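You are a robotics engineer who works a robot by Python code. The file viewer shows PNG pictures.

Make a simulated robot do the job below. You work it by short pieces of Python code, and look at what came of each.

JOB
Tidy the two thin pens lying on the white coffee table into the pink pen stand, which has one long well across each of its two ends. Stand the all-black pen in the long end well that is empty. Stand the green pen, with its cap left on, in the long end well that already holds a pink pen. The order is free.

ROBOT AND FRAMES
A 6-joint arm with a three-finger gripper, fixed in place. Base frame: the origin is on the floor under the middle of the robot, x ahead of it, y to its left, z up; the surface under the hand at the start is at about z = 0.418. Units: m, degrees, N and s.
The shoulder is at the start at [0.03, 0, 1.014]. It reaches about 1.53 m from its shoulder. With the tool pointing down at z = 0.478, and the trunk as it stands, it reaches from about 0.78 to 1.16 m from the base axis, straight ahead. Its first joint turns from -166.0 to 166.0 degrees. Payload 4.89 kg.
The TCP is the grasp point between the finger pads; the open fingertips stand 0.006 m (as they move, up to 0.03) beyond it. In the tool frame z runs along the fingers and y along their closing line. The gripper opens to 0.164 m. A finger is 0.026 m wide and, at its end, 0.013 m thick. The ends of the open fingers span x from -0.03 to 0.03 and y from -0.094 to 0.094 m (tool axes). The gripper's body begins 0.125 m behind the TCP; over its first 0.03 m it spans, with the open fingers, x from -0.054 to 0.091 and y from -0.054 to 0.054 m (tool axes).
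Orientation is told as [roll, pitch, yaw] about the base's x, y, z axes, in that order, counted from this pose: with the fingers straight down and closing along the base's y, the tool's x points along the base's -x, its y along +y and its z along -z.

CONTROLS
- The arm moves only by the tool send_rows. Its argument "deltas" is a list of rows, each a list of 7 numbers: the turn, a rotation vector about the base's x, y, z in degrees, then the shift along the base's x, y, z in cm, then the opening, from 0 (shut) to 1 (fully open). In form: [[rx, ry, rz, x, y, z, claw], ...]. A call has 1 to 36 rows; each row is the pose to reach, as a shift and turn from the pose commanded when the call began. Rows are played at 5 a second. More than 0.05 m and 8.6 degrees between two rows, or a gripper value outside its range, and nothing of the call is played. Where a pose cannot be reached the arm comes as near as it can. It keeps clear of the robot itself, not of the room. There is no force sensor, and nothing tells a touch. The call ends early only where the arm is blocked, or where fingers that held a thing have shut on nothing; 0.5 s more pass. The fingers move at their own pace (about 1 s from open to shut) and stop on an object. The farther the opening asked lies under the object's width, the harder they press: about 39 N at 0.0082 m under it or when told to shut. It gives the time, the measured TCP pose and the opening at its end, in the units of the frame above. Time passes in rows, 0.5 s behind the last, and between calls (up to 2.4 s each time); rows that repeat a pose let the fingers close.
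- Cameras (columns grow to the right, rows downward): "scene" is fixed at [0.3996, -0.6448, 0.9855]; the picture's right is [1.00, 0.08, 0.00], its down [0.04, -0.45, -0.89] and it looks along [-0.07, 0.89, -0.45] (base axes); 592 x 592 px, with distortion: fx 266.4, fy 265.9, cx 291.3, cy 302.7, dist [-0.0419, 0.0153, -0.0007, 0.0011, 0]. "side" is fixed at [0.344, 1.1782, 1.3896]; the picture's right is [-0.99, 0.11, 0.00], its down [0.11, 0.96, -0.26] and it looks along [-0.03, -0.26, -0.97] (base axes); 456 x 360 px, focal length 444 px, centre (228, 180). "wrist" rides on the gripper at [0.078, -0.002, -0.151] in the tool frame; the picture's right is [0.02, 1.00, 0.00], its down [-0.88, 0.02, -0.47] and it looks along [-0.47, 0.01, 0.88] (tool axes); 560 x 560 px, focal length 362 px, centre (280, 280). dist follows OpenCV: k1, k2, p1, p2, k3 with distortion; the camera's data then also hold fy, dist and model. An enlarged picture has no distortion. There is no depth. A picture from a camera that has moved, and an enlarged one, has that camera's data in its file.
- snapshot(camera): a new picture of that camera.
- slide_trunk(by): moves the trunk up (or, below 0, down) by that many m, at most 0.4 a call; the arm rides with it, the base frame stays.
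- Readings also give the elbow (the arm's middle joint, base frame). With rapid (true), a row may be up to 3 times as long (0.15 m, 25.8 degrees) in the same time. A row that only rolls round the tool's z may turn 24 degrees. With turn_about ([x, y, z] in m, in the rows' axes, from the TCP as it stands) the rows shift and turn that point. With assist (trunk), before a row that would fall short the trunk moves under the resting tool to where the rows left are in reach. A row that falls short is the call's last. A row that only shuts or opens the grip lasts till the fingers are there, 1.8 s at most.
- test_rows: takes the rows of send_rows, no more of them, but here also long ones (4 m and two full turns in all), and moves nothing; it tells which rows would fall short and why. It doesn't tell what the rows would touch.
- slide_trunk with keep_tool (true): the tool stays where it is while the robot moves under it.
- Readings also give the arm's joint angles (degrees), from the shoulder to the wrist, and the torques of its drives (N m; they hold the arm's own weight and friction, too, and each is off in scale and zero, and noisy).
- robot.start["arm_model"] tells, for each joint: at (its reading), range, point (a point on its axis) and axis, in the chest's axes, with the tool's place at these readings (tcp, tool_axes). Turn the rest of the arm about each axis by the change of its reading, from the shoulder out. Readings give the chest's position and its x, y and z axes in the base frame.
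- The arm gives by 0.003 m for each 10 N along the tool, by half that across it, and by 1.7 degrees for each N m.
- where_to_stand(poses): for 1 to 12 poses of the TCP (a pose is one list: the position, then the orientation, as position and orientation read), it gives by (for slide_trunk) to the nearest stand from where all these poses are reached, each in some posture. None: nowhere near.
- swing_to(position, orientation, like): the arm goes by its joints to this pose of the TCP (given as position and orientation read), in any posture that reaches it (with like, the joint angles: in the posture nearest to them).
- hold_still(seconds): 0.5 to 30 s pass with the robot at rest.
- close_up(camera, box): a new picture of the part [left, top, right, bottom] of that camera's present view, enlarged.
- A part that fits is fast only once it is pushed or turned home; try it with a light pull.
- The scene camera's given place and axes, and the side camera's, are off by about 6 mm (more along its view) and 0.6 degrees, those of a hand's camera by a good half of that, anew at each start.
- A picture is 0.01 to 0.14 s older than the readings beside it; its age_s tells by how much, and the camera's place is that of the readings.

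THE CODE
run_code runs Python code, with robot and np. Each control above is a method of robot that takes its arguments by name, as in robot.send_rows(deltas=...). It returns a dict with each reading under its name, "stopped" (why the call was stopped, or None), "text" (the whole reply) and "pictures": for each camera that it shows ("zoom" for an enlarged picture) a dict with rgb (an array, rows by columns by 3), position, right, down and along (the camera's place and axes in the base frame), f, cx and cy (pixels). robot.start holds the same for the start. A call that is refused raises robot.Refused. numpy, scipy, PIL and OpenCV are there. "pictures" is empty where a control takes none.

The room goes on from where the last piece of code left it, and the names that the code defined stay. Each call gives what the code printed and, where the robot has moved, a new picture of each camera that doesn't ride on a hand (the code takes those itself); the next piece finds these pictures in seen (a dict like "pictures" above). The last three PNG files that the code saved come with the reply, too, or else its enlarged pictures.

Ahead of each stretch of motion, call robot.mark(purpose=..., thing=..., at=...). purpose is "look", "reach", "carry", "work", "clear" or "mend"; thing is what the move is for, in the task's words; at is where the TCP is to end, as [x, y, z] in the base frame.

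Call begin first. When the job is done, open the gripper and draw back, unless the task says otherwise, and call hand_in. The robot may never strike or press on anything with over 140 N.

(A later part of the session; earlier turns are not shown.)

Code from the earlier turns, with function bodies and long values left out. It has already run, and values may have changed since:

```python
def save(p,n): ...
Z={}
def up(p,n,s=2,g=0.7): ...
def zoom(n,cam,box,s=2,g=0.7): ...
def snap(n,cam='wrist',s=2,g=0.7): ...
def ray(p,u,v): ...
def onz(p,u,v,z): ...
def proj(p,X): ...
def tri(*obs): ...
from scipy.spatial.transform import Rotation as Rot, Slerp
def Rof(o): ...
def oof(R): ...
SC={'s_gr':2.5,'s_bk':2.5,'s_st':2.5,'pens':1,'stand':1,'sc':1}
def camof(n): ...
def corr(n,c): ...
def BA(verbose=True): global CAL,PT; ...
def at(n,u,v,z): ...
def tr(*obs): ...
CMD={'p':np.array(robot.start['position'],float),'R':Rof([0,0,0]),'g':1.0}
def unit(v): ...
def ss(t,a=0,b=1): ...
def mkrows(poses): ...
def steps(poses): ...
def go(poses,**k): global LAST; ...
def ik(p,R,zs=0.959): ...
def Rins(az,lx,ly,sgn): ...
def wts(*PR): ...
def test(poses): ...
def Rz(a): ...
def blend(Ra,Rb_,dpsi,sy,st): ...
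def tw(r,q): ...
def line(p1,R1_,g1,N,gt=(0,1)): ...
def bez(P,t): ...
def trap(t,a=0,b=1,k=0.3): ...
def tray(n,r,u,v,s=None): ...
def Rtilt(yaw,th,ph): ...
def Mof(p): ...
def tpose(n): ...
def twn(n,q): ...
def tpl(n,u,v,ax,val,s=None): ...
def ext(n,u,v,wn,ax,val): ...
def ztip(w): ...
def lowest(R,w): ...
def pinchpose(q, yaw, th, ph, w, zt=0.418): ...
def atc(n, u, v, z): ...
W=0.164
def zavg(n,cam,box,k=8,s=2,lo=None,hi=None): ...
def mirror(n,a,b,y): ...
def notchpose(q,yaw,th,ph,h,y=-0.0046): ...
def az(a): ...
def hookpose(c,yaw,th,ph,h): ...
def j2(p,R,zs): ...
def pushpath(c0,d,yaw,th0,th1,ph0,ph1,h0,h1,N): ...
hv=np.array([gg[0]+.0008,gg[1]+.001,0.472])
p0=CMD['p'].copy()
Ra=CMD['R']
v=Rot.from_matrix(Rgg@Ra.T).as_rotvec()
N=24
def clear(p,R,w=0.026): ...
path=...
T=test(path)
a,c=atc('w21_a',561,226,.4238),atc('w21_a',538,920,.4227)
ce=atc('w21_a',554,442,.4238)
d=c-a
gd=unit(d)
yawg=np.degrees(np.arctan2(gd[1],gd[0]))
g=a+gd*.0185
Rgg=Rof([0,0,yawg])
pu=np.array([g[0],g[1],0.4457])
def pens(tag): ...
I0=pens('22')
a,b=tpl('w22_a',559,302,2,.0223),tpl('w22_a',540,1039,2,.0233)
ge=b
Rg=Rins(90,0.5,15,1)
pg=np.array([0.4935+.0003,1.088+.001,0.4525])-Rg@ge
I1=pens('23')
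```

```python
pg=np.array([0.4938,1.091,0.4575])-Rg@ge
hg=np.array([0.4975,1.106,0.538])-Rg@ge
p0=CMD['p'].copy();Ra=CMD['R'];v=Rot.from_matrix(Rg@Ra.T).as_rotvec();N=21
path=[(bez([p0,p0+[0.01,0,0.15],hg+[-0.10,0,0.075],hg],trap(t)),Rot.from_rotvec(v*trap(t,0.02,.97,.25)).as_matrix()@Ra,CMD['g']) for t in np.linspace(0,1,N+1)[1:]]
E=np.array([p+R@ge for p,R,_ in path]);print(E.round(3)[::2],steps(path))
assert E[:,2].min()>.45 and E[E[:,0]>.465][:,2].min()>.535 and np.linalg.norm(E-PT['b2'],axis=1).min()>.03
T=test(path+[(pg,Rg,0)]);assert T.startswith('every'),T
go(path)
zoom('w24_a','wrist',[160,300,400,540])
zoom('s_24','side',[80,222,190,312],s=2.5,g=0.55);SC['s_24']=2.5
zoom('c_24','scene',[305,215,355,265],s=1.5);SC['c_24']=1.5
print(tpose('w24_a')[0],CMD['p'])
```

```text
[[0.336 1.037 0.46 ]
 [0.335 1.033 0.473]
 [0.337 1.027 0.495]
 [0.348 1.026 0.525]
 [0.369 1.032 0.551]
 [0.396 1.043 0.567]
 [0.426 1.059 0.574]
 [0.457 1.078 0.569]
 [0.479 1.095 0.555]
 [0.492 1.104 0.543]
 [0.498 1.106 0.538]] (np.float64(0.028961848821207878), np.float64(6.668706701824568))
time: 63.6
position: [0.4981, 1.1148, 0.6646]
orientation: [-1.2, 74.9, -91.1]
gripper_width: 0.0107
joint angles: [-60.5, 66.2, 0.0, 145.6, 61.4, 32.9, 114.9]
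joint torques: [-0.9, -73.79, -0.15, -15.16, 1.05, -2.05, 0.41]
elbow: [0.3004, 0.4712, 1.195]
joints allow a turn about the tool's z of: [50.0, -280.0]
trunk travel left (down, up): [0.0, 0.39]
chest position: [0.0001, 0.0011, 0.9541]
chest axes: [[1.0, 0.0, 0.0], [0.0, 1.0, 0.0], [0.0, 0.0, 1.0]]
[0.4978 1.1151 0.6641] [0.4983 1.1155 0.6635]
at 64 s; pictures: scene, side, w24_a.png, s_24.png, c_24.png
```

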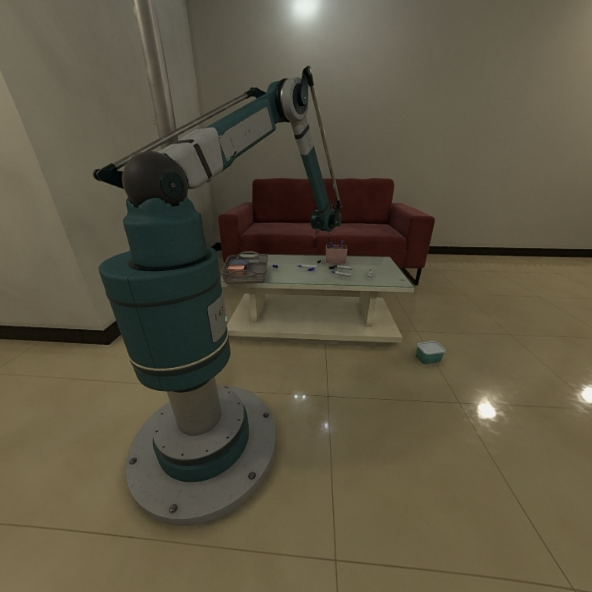

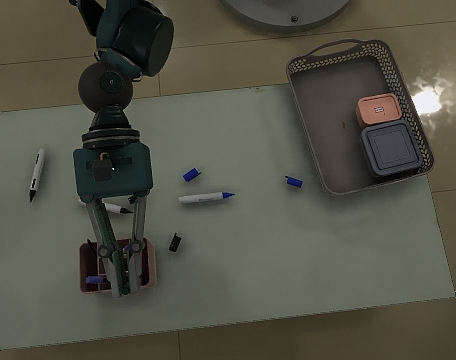

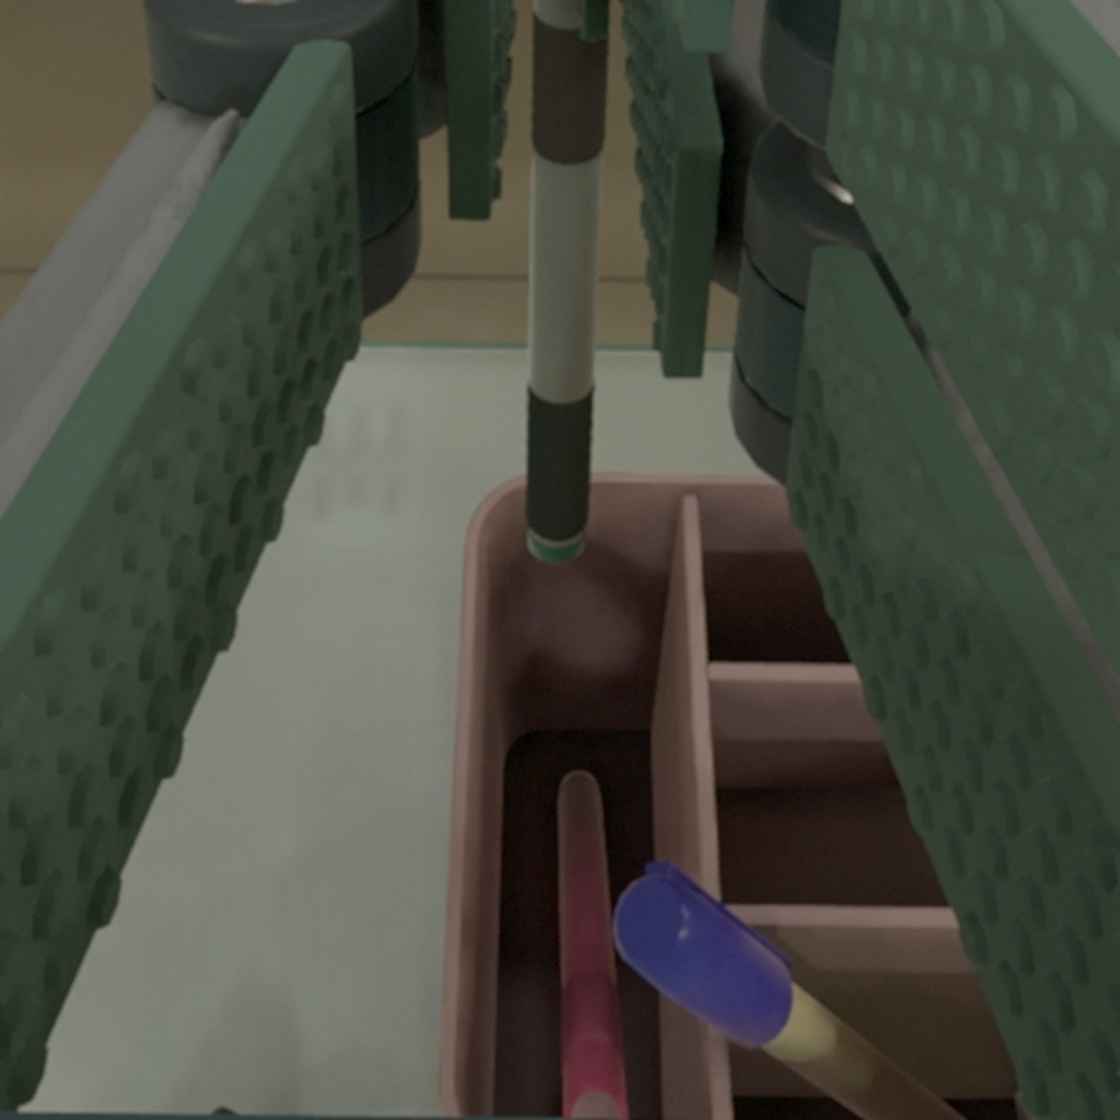

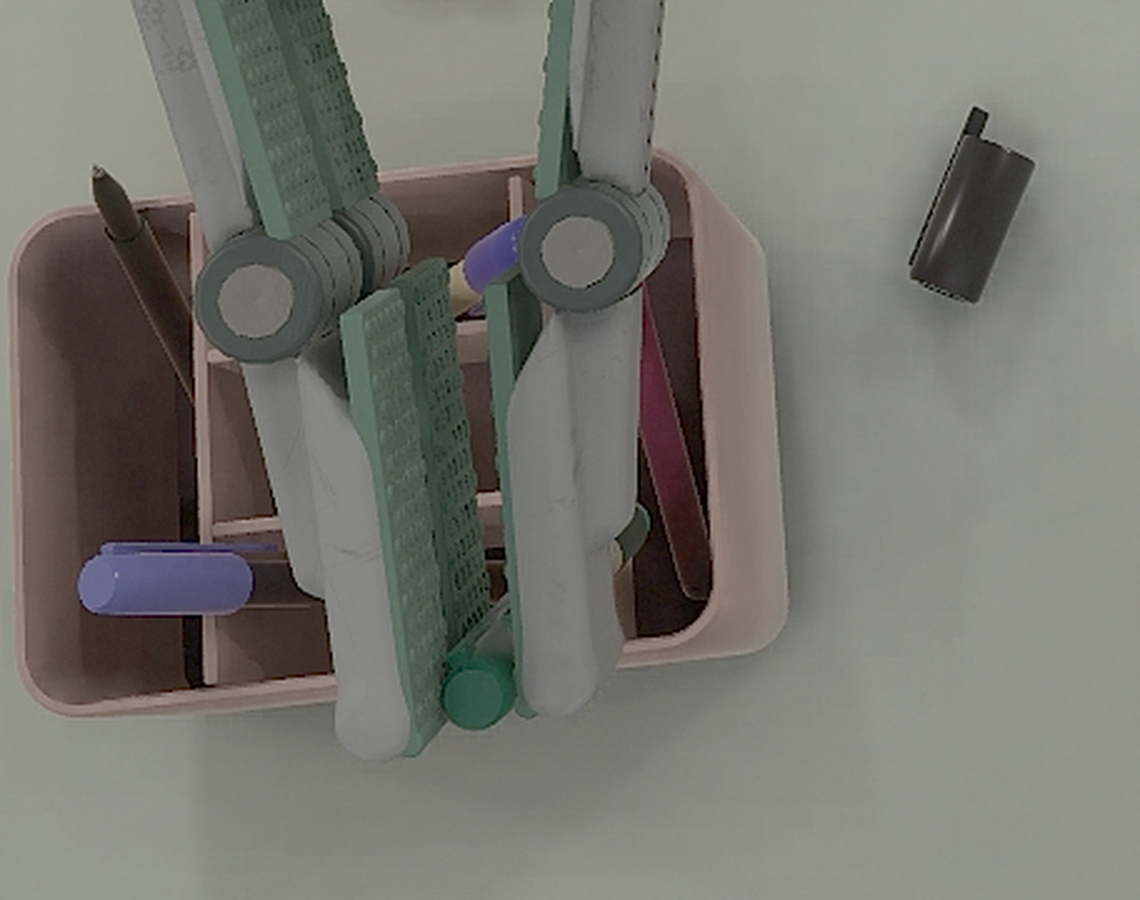

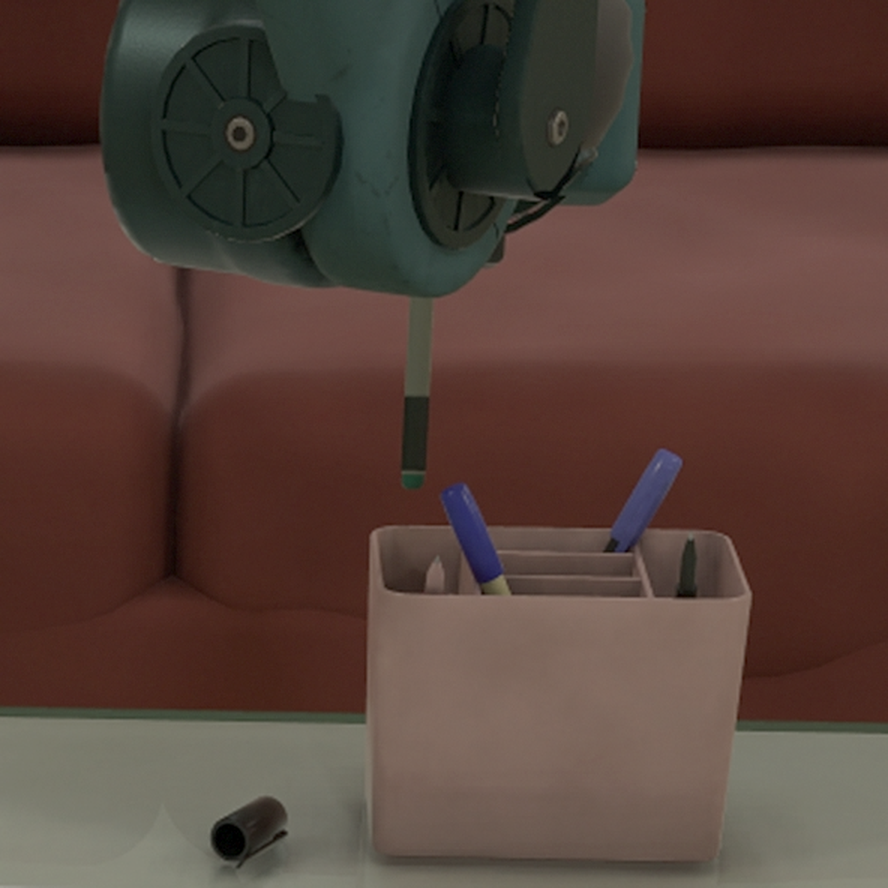

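```python
n='w24_a'
print('pen end',atc(n,556,548,.539),CMD['p']+CMD['R']@ge)
print('rim inner',atc(n,468,850,.517),'floor wall',atc(n,502,900,.4205),'floor div',atc(n,654,850,.4205),'far floor',atc(n,590,731,.4205),'far rim',atc(n,640,484,.517))
for z,v_,ul,ur in ((.425,790,558,601),(.45,905,560,611),(.47,1000,562,619)): print('pink',atc(n,ul,v_,z),atc(n,ur,v_,z))
print('b2',tr((n,651,922),('s_st',745,229)),tr((n,651,922),('c_24',454,489)),'pen end scene',tr((n,556,548),('c_24',413,488)))
```

```text
pen end [0.4972 1.1062 0.539 ] [0.4975 1.106  0.538 ]
rim inner [0.4855 1.0723 0.517 ] floor wall [0.4883 1.0934 0.4205] floor div [0.5174 1.1026 0.4205] far floor [0.505  1.1245 0.4205] far rim [0.5109 1.1279 0.517 ]
pink [0.4986 1.1116 0.425 ] [0.5071 1.1118 0.425 ]
pink [0.4991 1.0844 0.45  ] [0.508  1.0846 0.45  ]
pink [0.4994 1.0654 0.47  ] [0.5084 1.0656 0.47  ]
b2 (array([0.509 , 1.0537, 0.5516]), [0.0004, 0.0004]) (array([0.509 , 1.0537, 0.5524]), [0.0004, 0.0004]) pen end scene (array([0.4971, 1.106 , 0.5391]), [0.0003, 0.0003])
at 64 s; pictures: none, as the robot has not moved
```

```python
pg=np.array([0.4937,1.090,0.4565])-Rg@ge
go(line(pg,Rg,CMD['g'],8))
zoom('w25_a','wrist',[190,290,370,470])
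zoom('s_25','side',[80,222,190,312],s=2.5,g=0.55);SC['s_25']=2.5
print(tpose('w25_a')[0],CMD['p'])
```

```text
time: 65.5
position: [0.4944, 1.0979, 0.5824]
orientation: [-1.1, 74.9, -91.1]
gripper_width: 0.0107
joint angles: [-60.2, 72.2, 0.0, 150.4, 61.7, 33.2, 114.6]
joint torques: [-0.76, -72.27, 0.27, -13.34, 0.88, -2.16, 0.35]
elbow: [0.3087, 0.4906, 1.1355]
joints allow a turn about the tool's z of: [50.0, -280.0]
trunk travel left (down, up): [0.0, 0.39]
chest position: [0.0001, 0.0011, 0.9541]
chest axes: [[1.0, 0.0, 0.0], [0.0, 1.0, 0.0], [0.0, 0.0, 1.0]]
[0.4957 1.0976 0.5834] [0.4945 1.0995 0.582 ]
at 65 s; pictures: scene, side, w25_a.png, s_25.png
```

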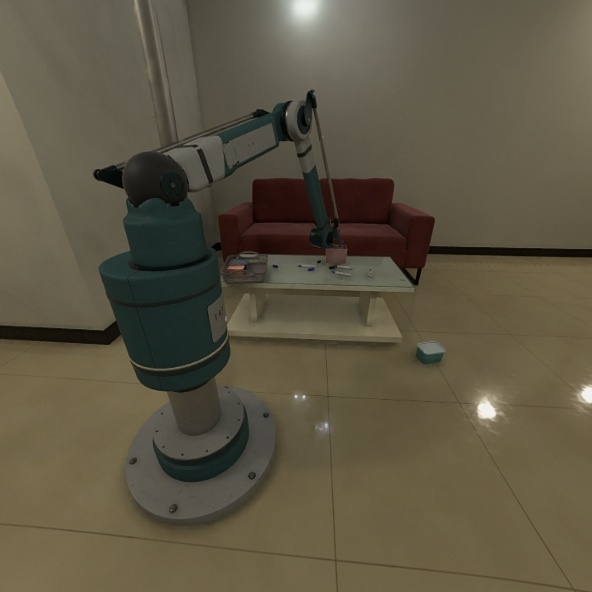

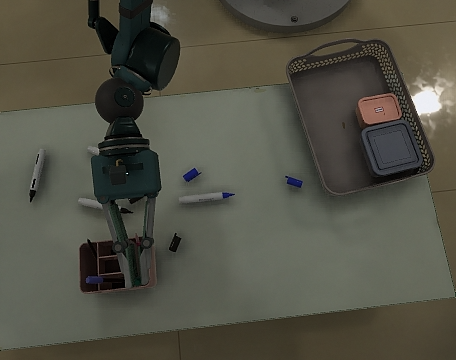

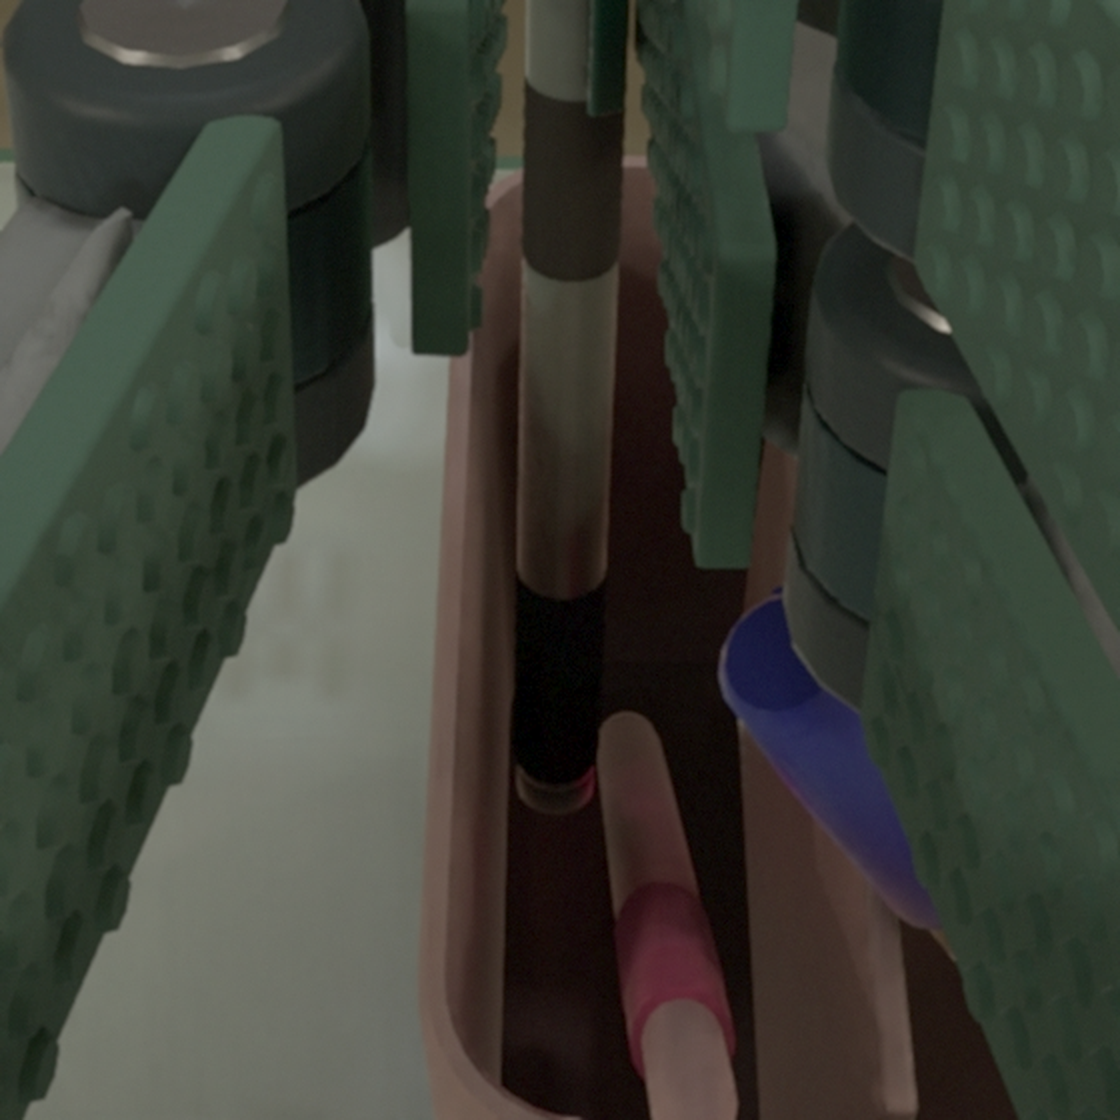

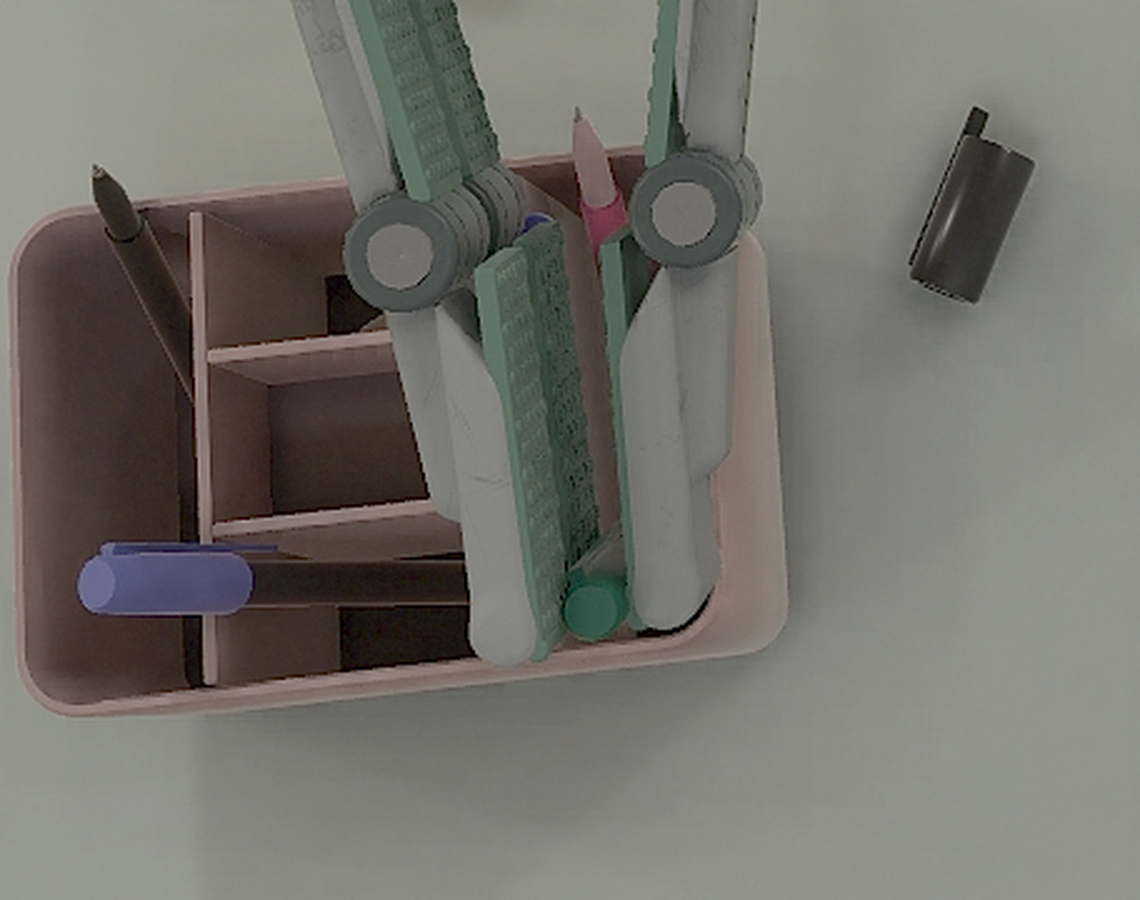

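```python
robot.mark(purpose='clear',thing='green pen',at=[float(x) for x in pg])
go([(pg,Rg,0.028/W)])
```

```text
time: 66.2
position: [0.4945, 1.0978, 0.5824]
orientation: [-1.1, 74.9, -91.1]
gripper_width: 0.0286
joint angles: [-60.2, 72.2, 0.0, 150.4, 61.6, 33.2, 114.7]
joint torques: [0.24, -73.38, -0.69, -13.26, 0.94, -1.89, 0.27]
elbow: [0.3087, 0.4906, 1.1355]
joints allow a turn about the tool's z of: [50.0, -280.0]
trunk travel left (down, up): [0.0, 0.39]
chest position: [0.0001, 0.0011, 0.9541]
chest axes: [[1.0, 0.0, 0.0], [0.0, 1.0, 0.0], [0.0, 0.0, 1.0]]
at 66 s; pictures: scene, side
```

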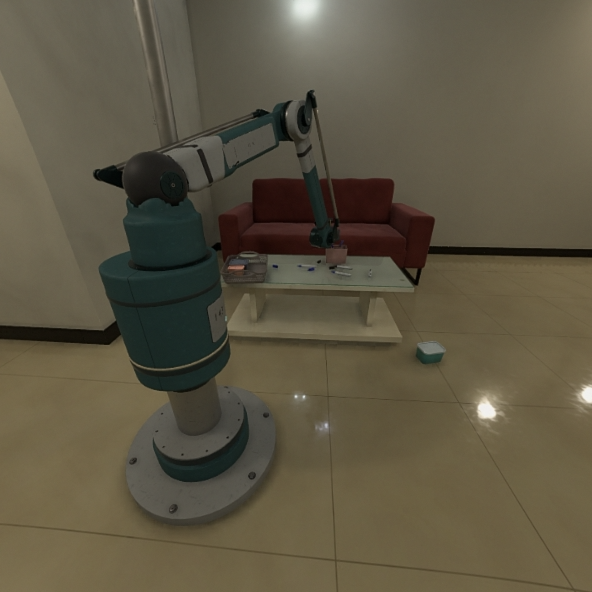

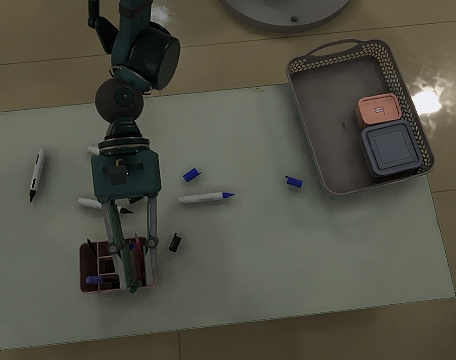

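```python
zoom('w26_a','wrist',[150,220,410,480])
zoom('s_26','side',[80,222,190,312],s=2.5,g=0.55);SC['s_26']=2.5
```

```text
at 66 s; pictures: w26_a.png, s_26.png
```

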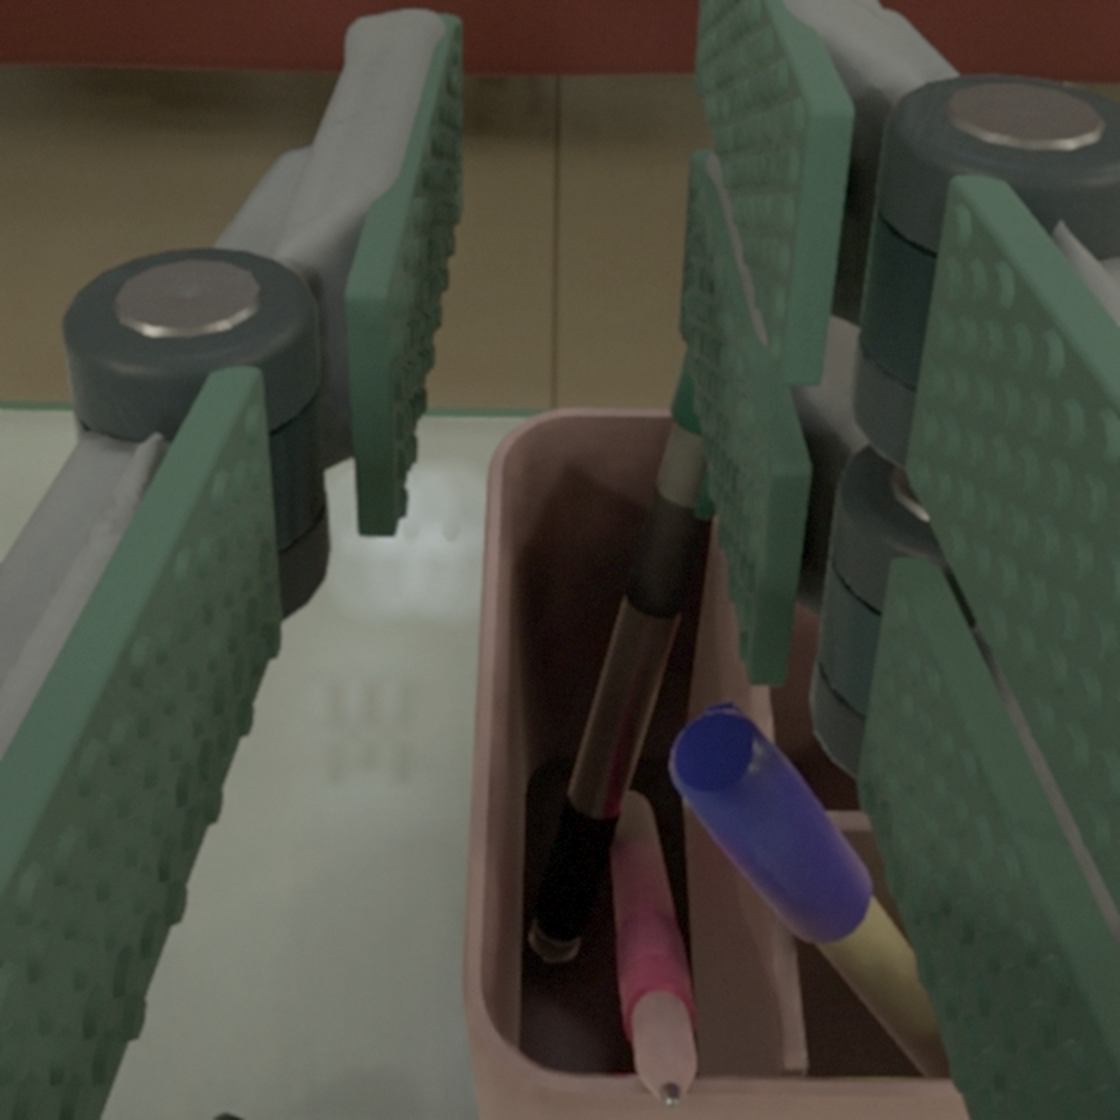

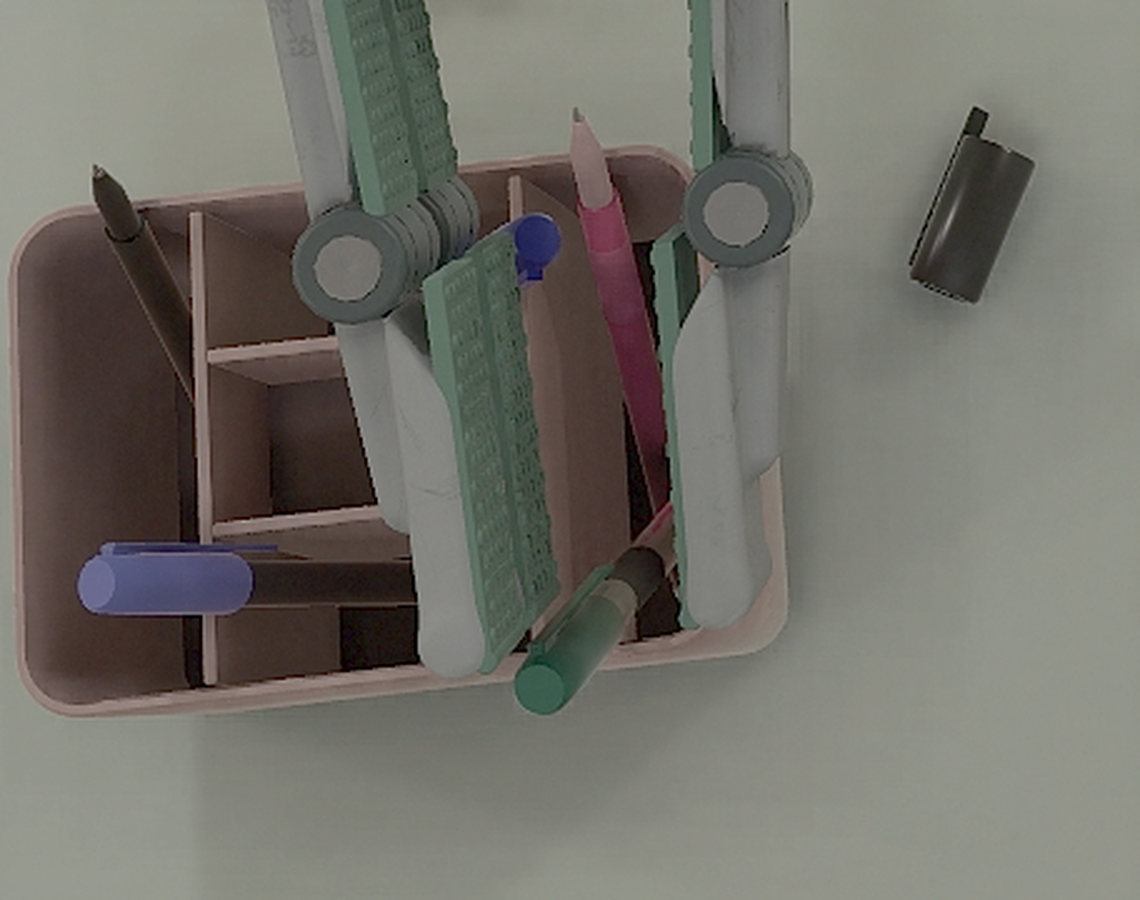

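```python
pe=CMD['p']+[0,-0.10,0.15]
path=line(pe,Rg,1.0,10,(0.35,1))
T=test(path);assert T.startswith('every'),T
robot.mark(purpose='clear',thing='green pen and pen stand',at=[float(x) for x in pe])
go(path)
```

```text
time: 68.7
position: [0.4939, 0.9986, 0.7326]
orientation: [-2.4, 75.1, -92.4]
gripper_width: 0.1639
joint angles: [-56.9, 55.5, 0.0, 151.5, 64.2, 36.0, 112.0]
joint torques: [-0.5, -63.86, -2.14, -13.63, 1.22, -1.86, 0.17]
elbow: [0.2968, 0.4085, 1.2883]
joints allow a turn about the tool's z of: [60.0, -280.0]
trunk travel left (down, up): [0.0, 0.39]
chest position: [0.0001, 0.0011, 0.9541]
chest axes: [[1.0, 0.0, 0.0], [0.0, 1.0, 0.0], [0.0, 0.0, 1.0]]
at 69 s; pictures: scene, side
```

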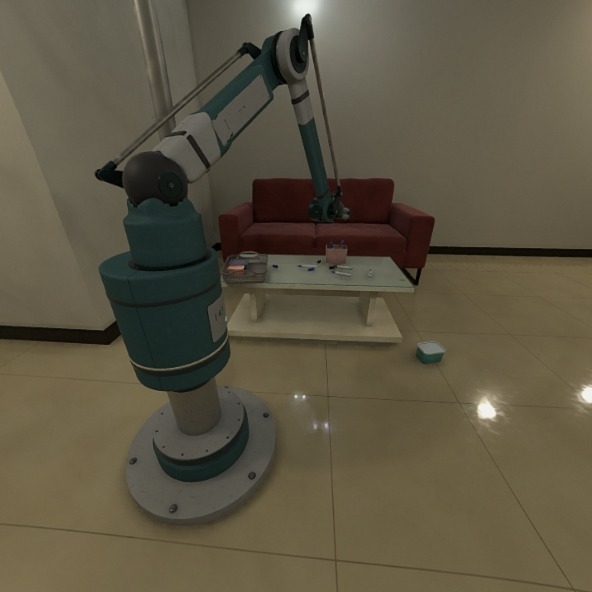

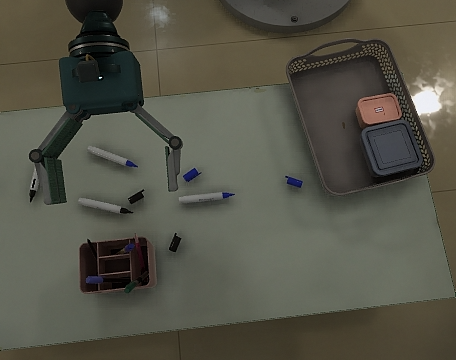

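```python
zoom('s_27','side',[66,222,166,306],s=2.5,g=0.55);SC['s_27']=2.5
zoom('c_27','scene',[316,232,358,274])
a=np.asarray(robot.start['pictures']['side']['rgb']);b=np.asarray(robot.snapshot(camera='side')['pictures']['side']['rgb'])
up({'rgb':np.dstack([a.mean(2),b.mean(2),b.mean(2)])},'diff.png',2.5)
print('green foot',at('w26_a',553,945,.421),'top',at('s_26',540,689,.553))
```

```text
green foot [0.495 1.089 0.421] top [0.5115 1.1354 0.553 ]
at 69 s; pictures: s_27.png, c_27.png, diff.png
```

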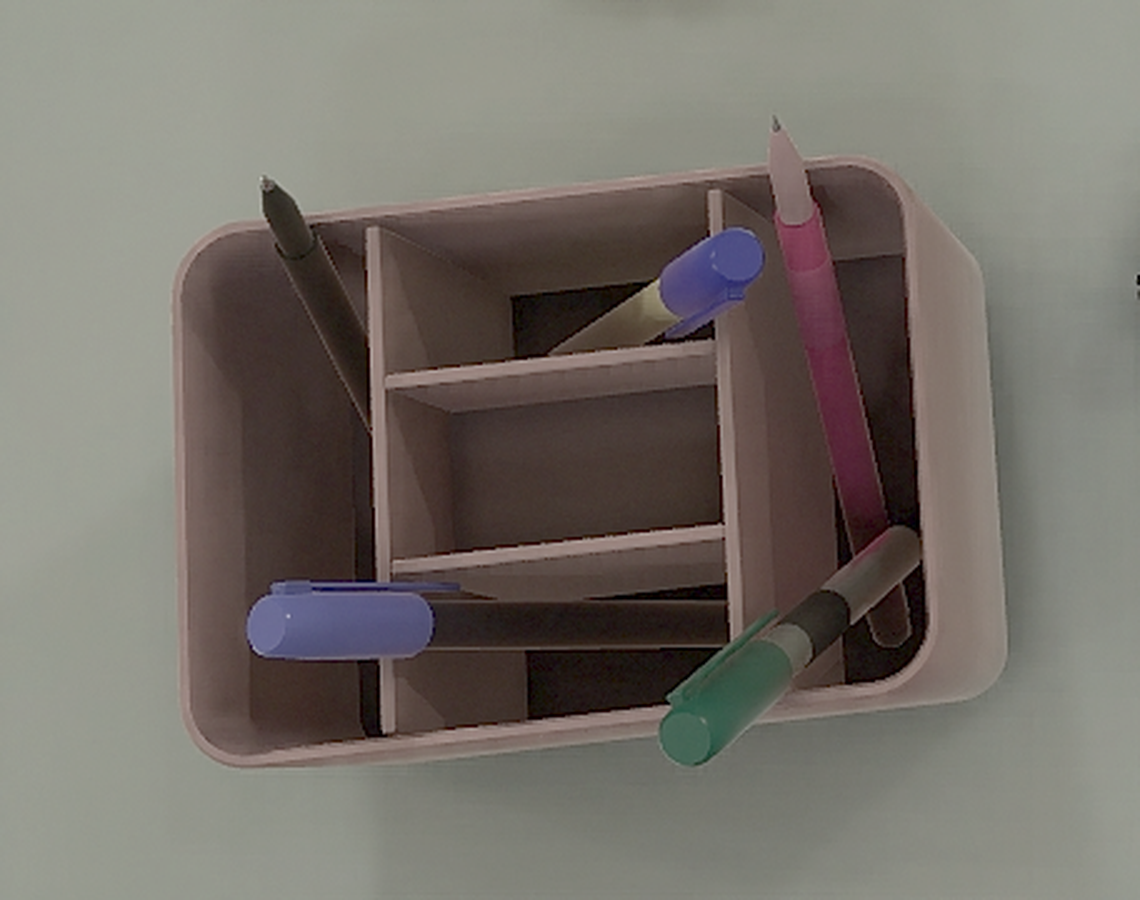

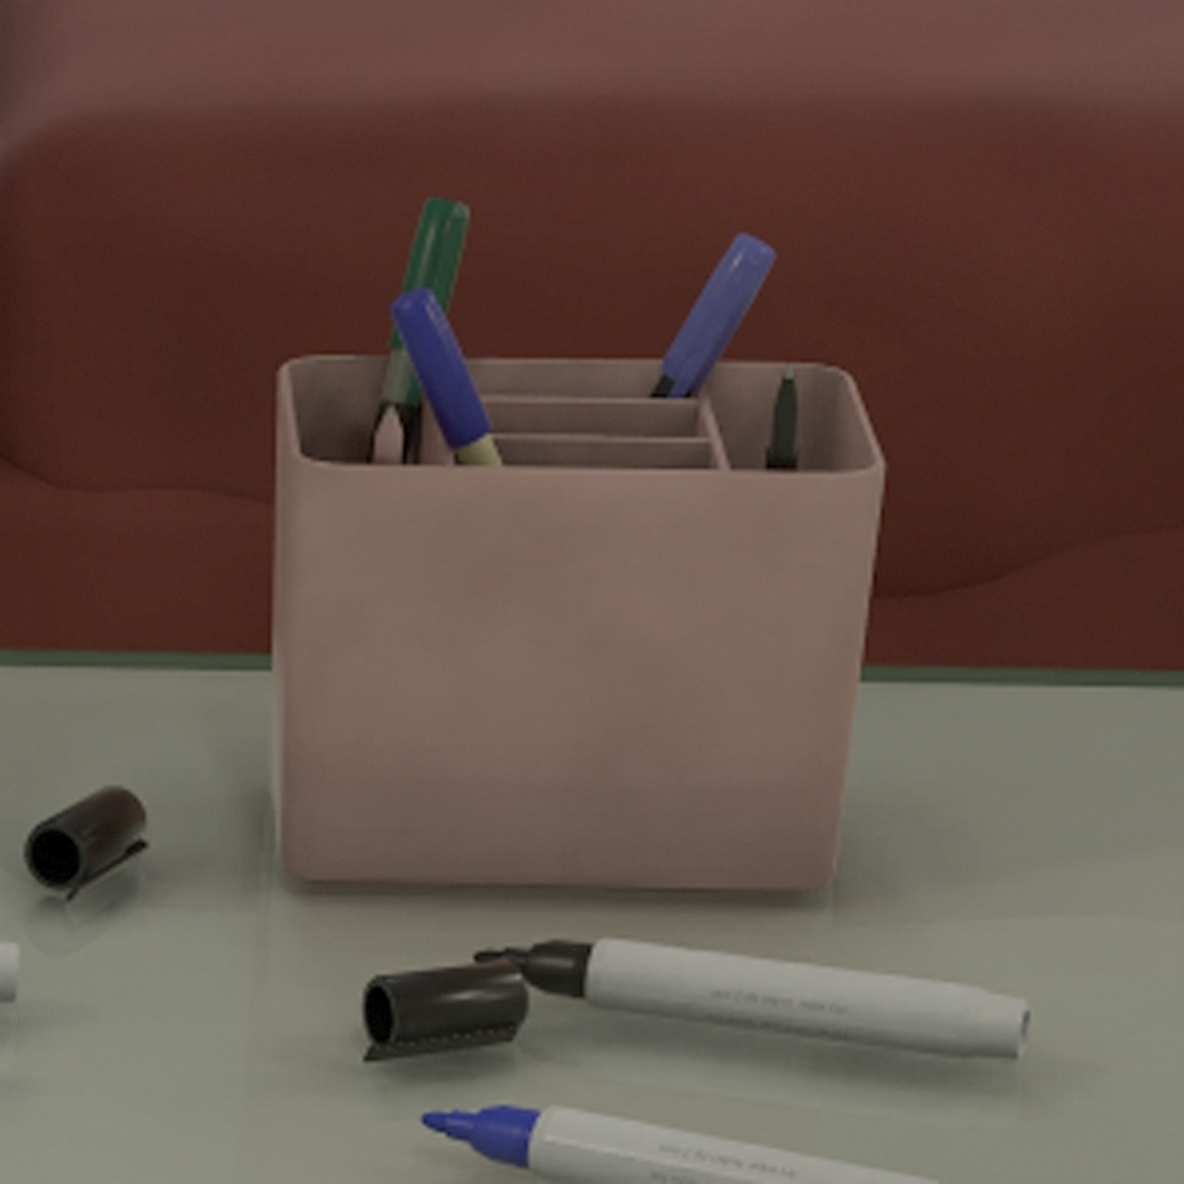

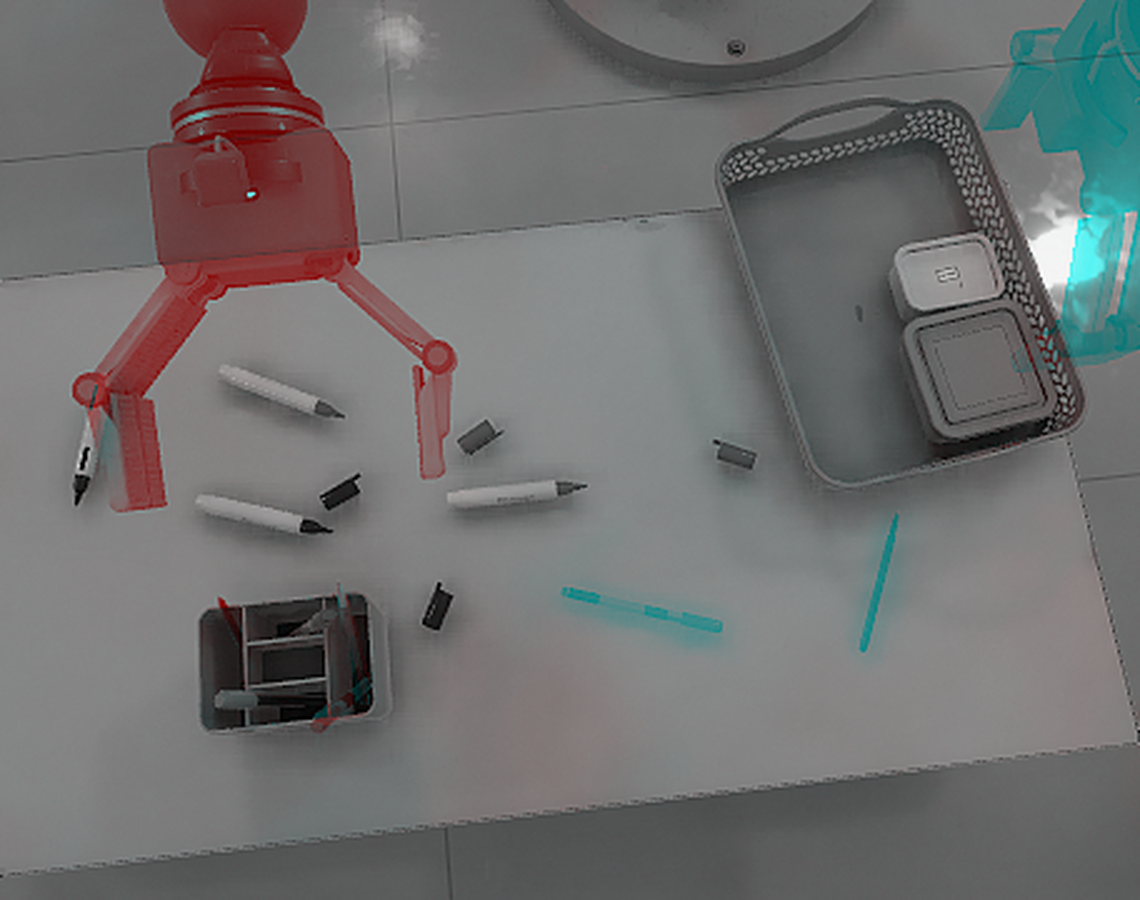

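Request:
hand_in()

```text
Handed in.
```

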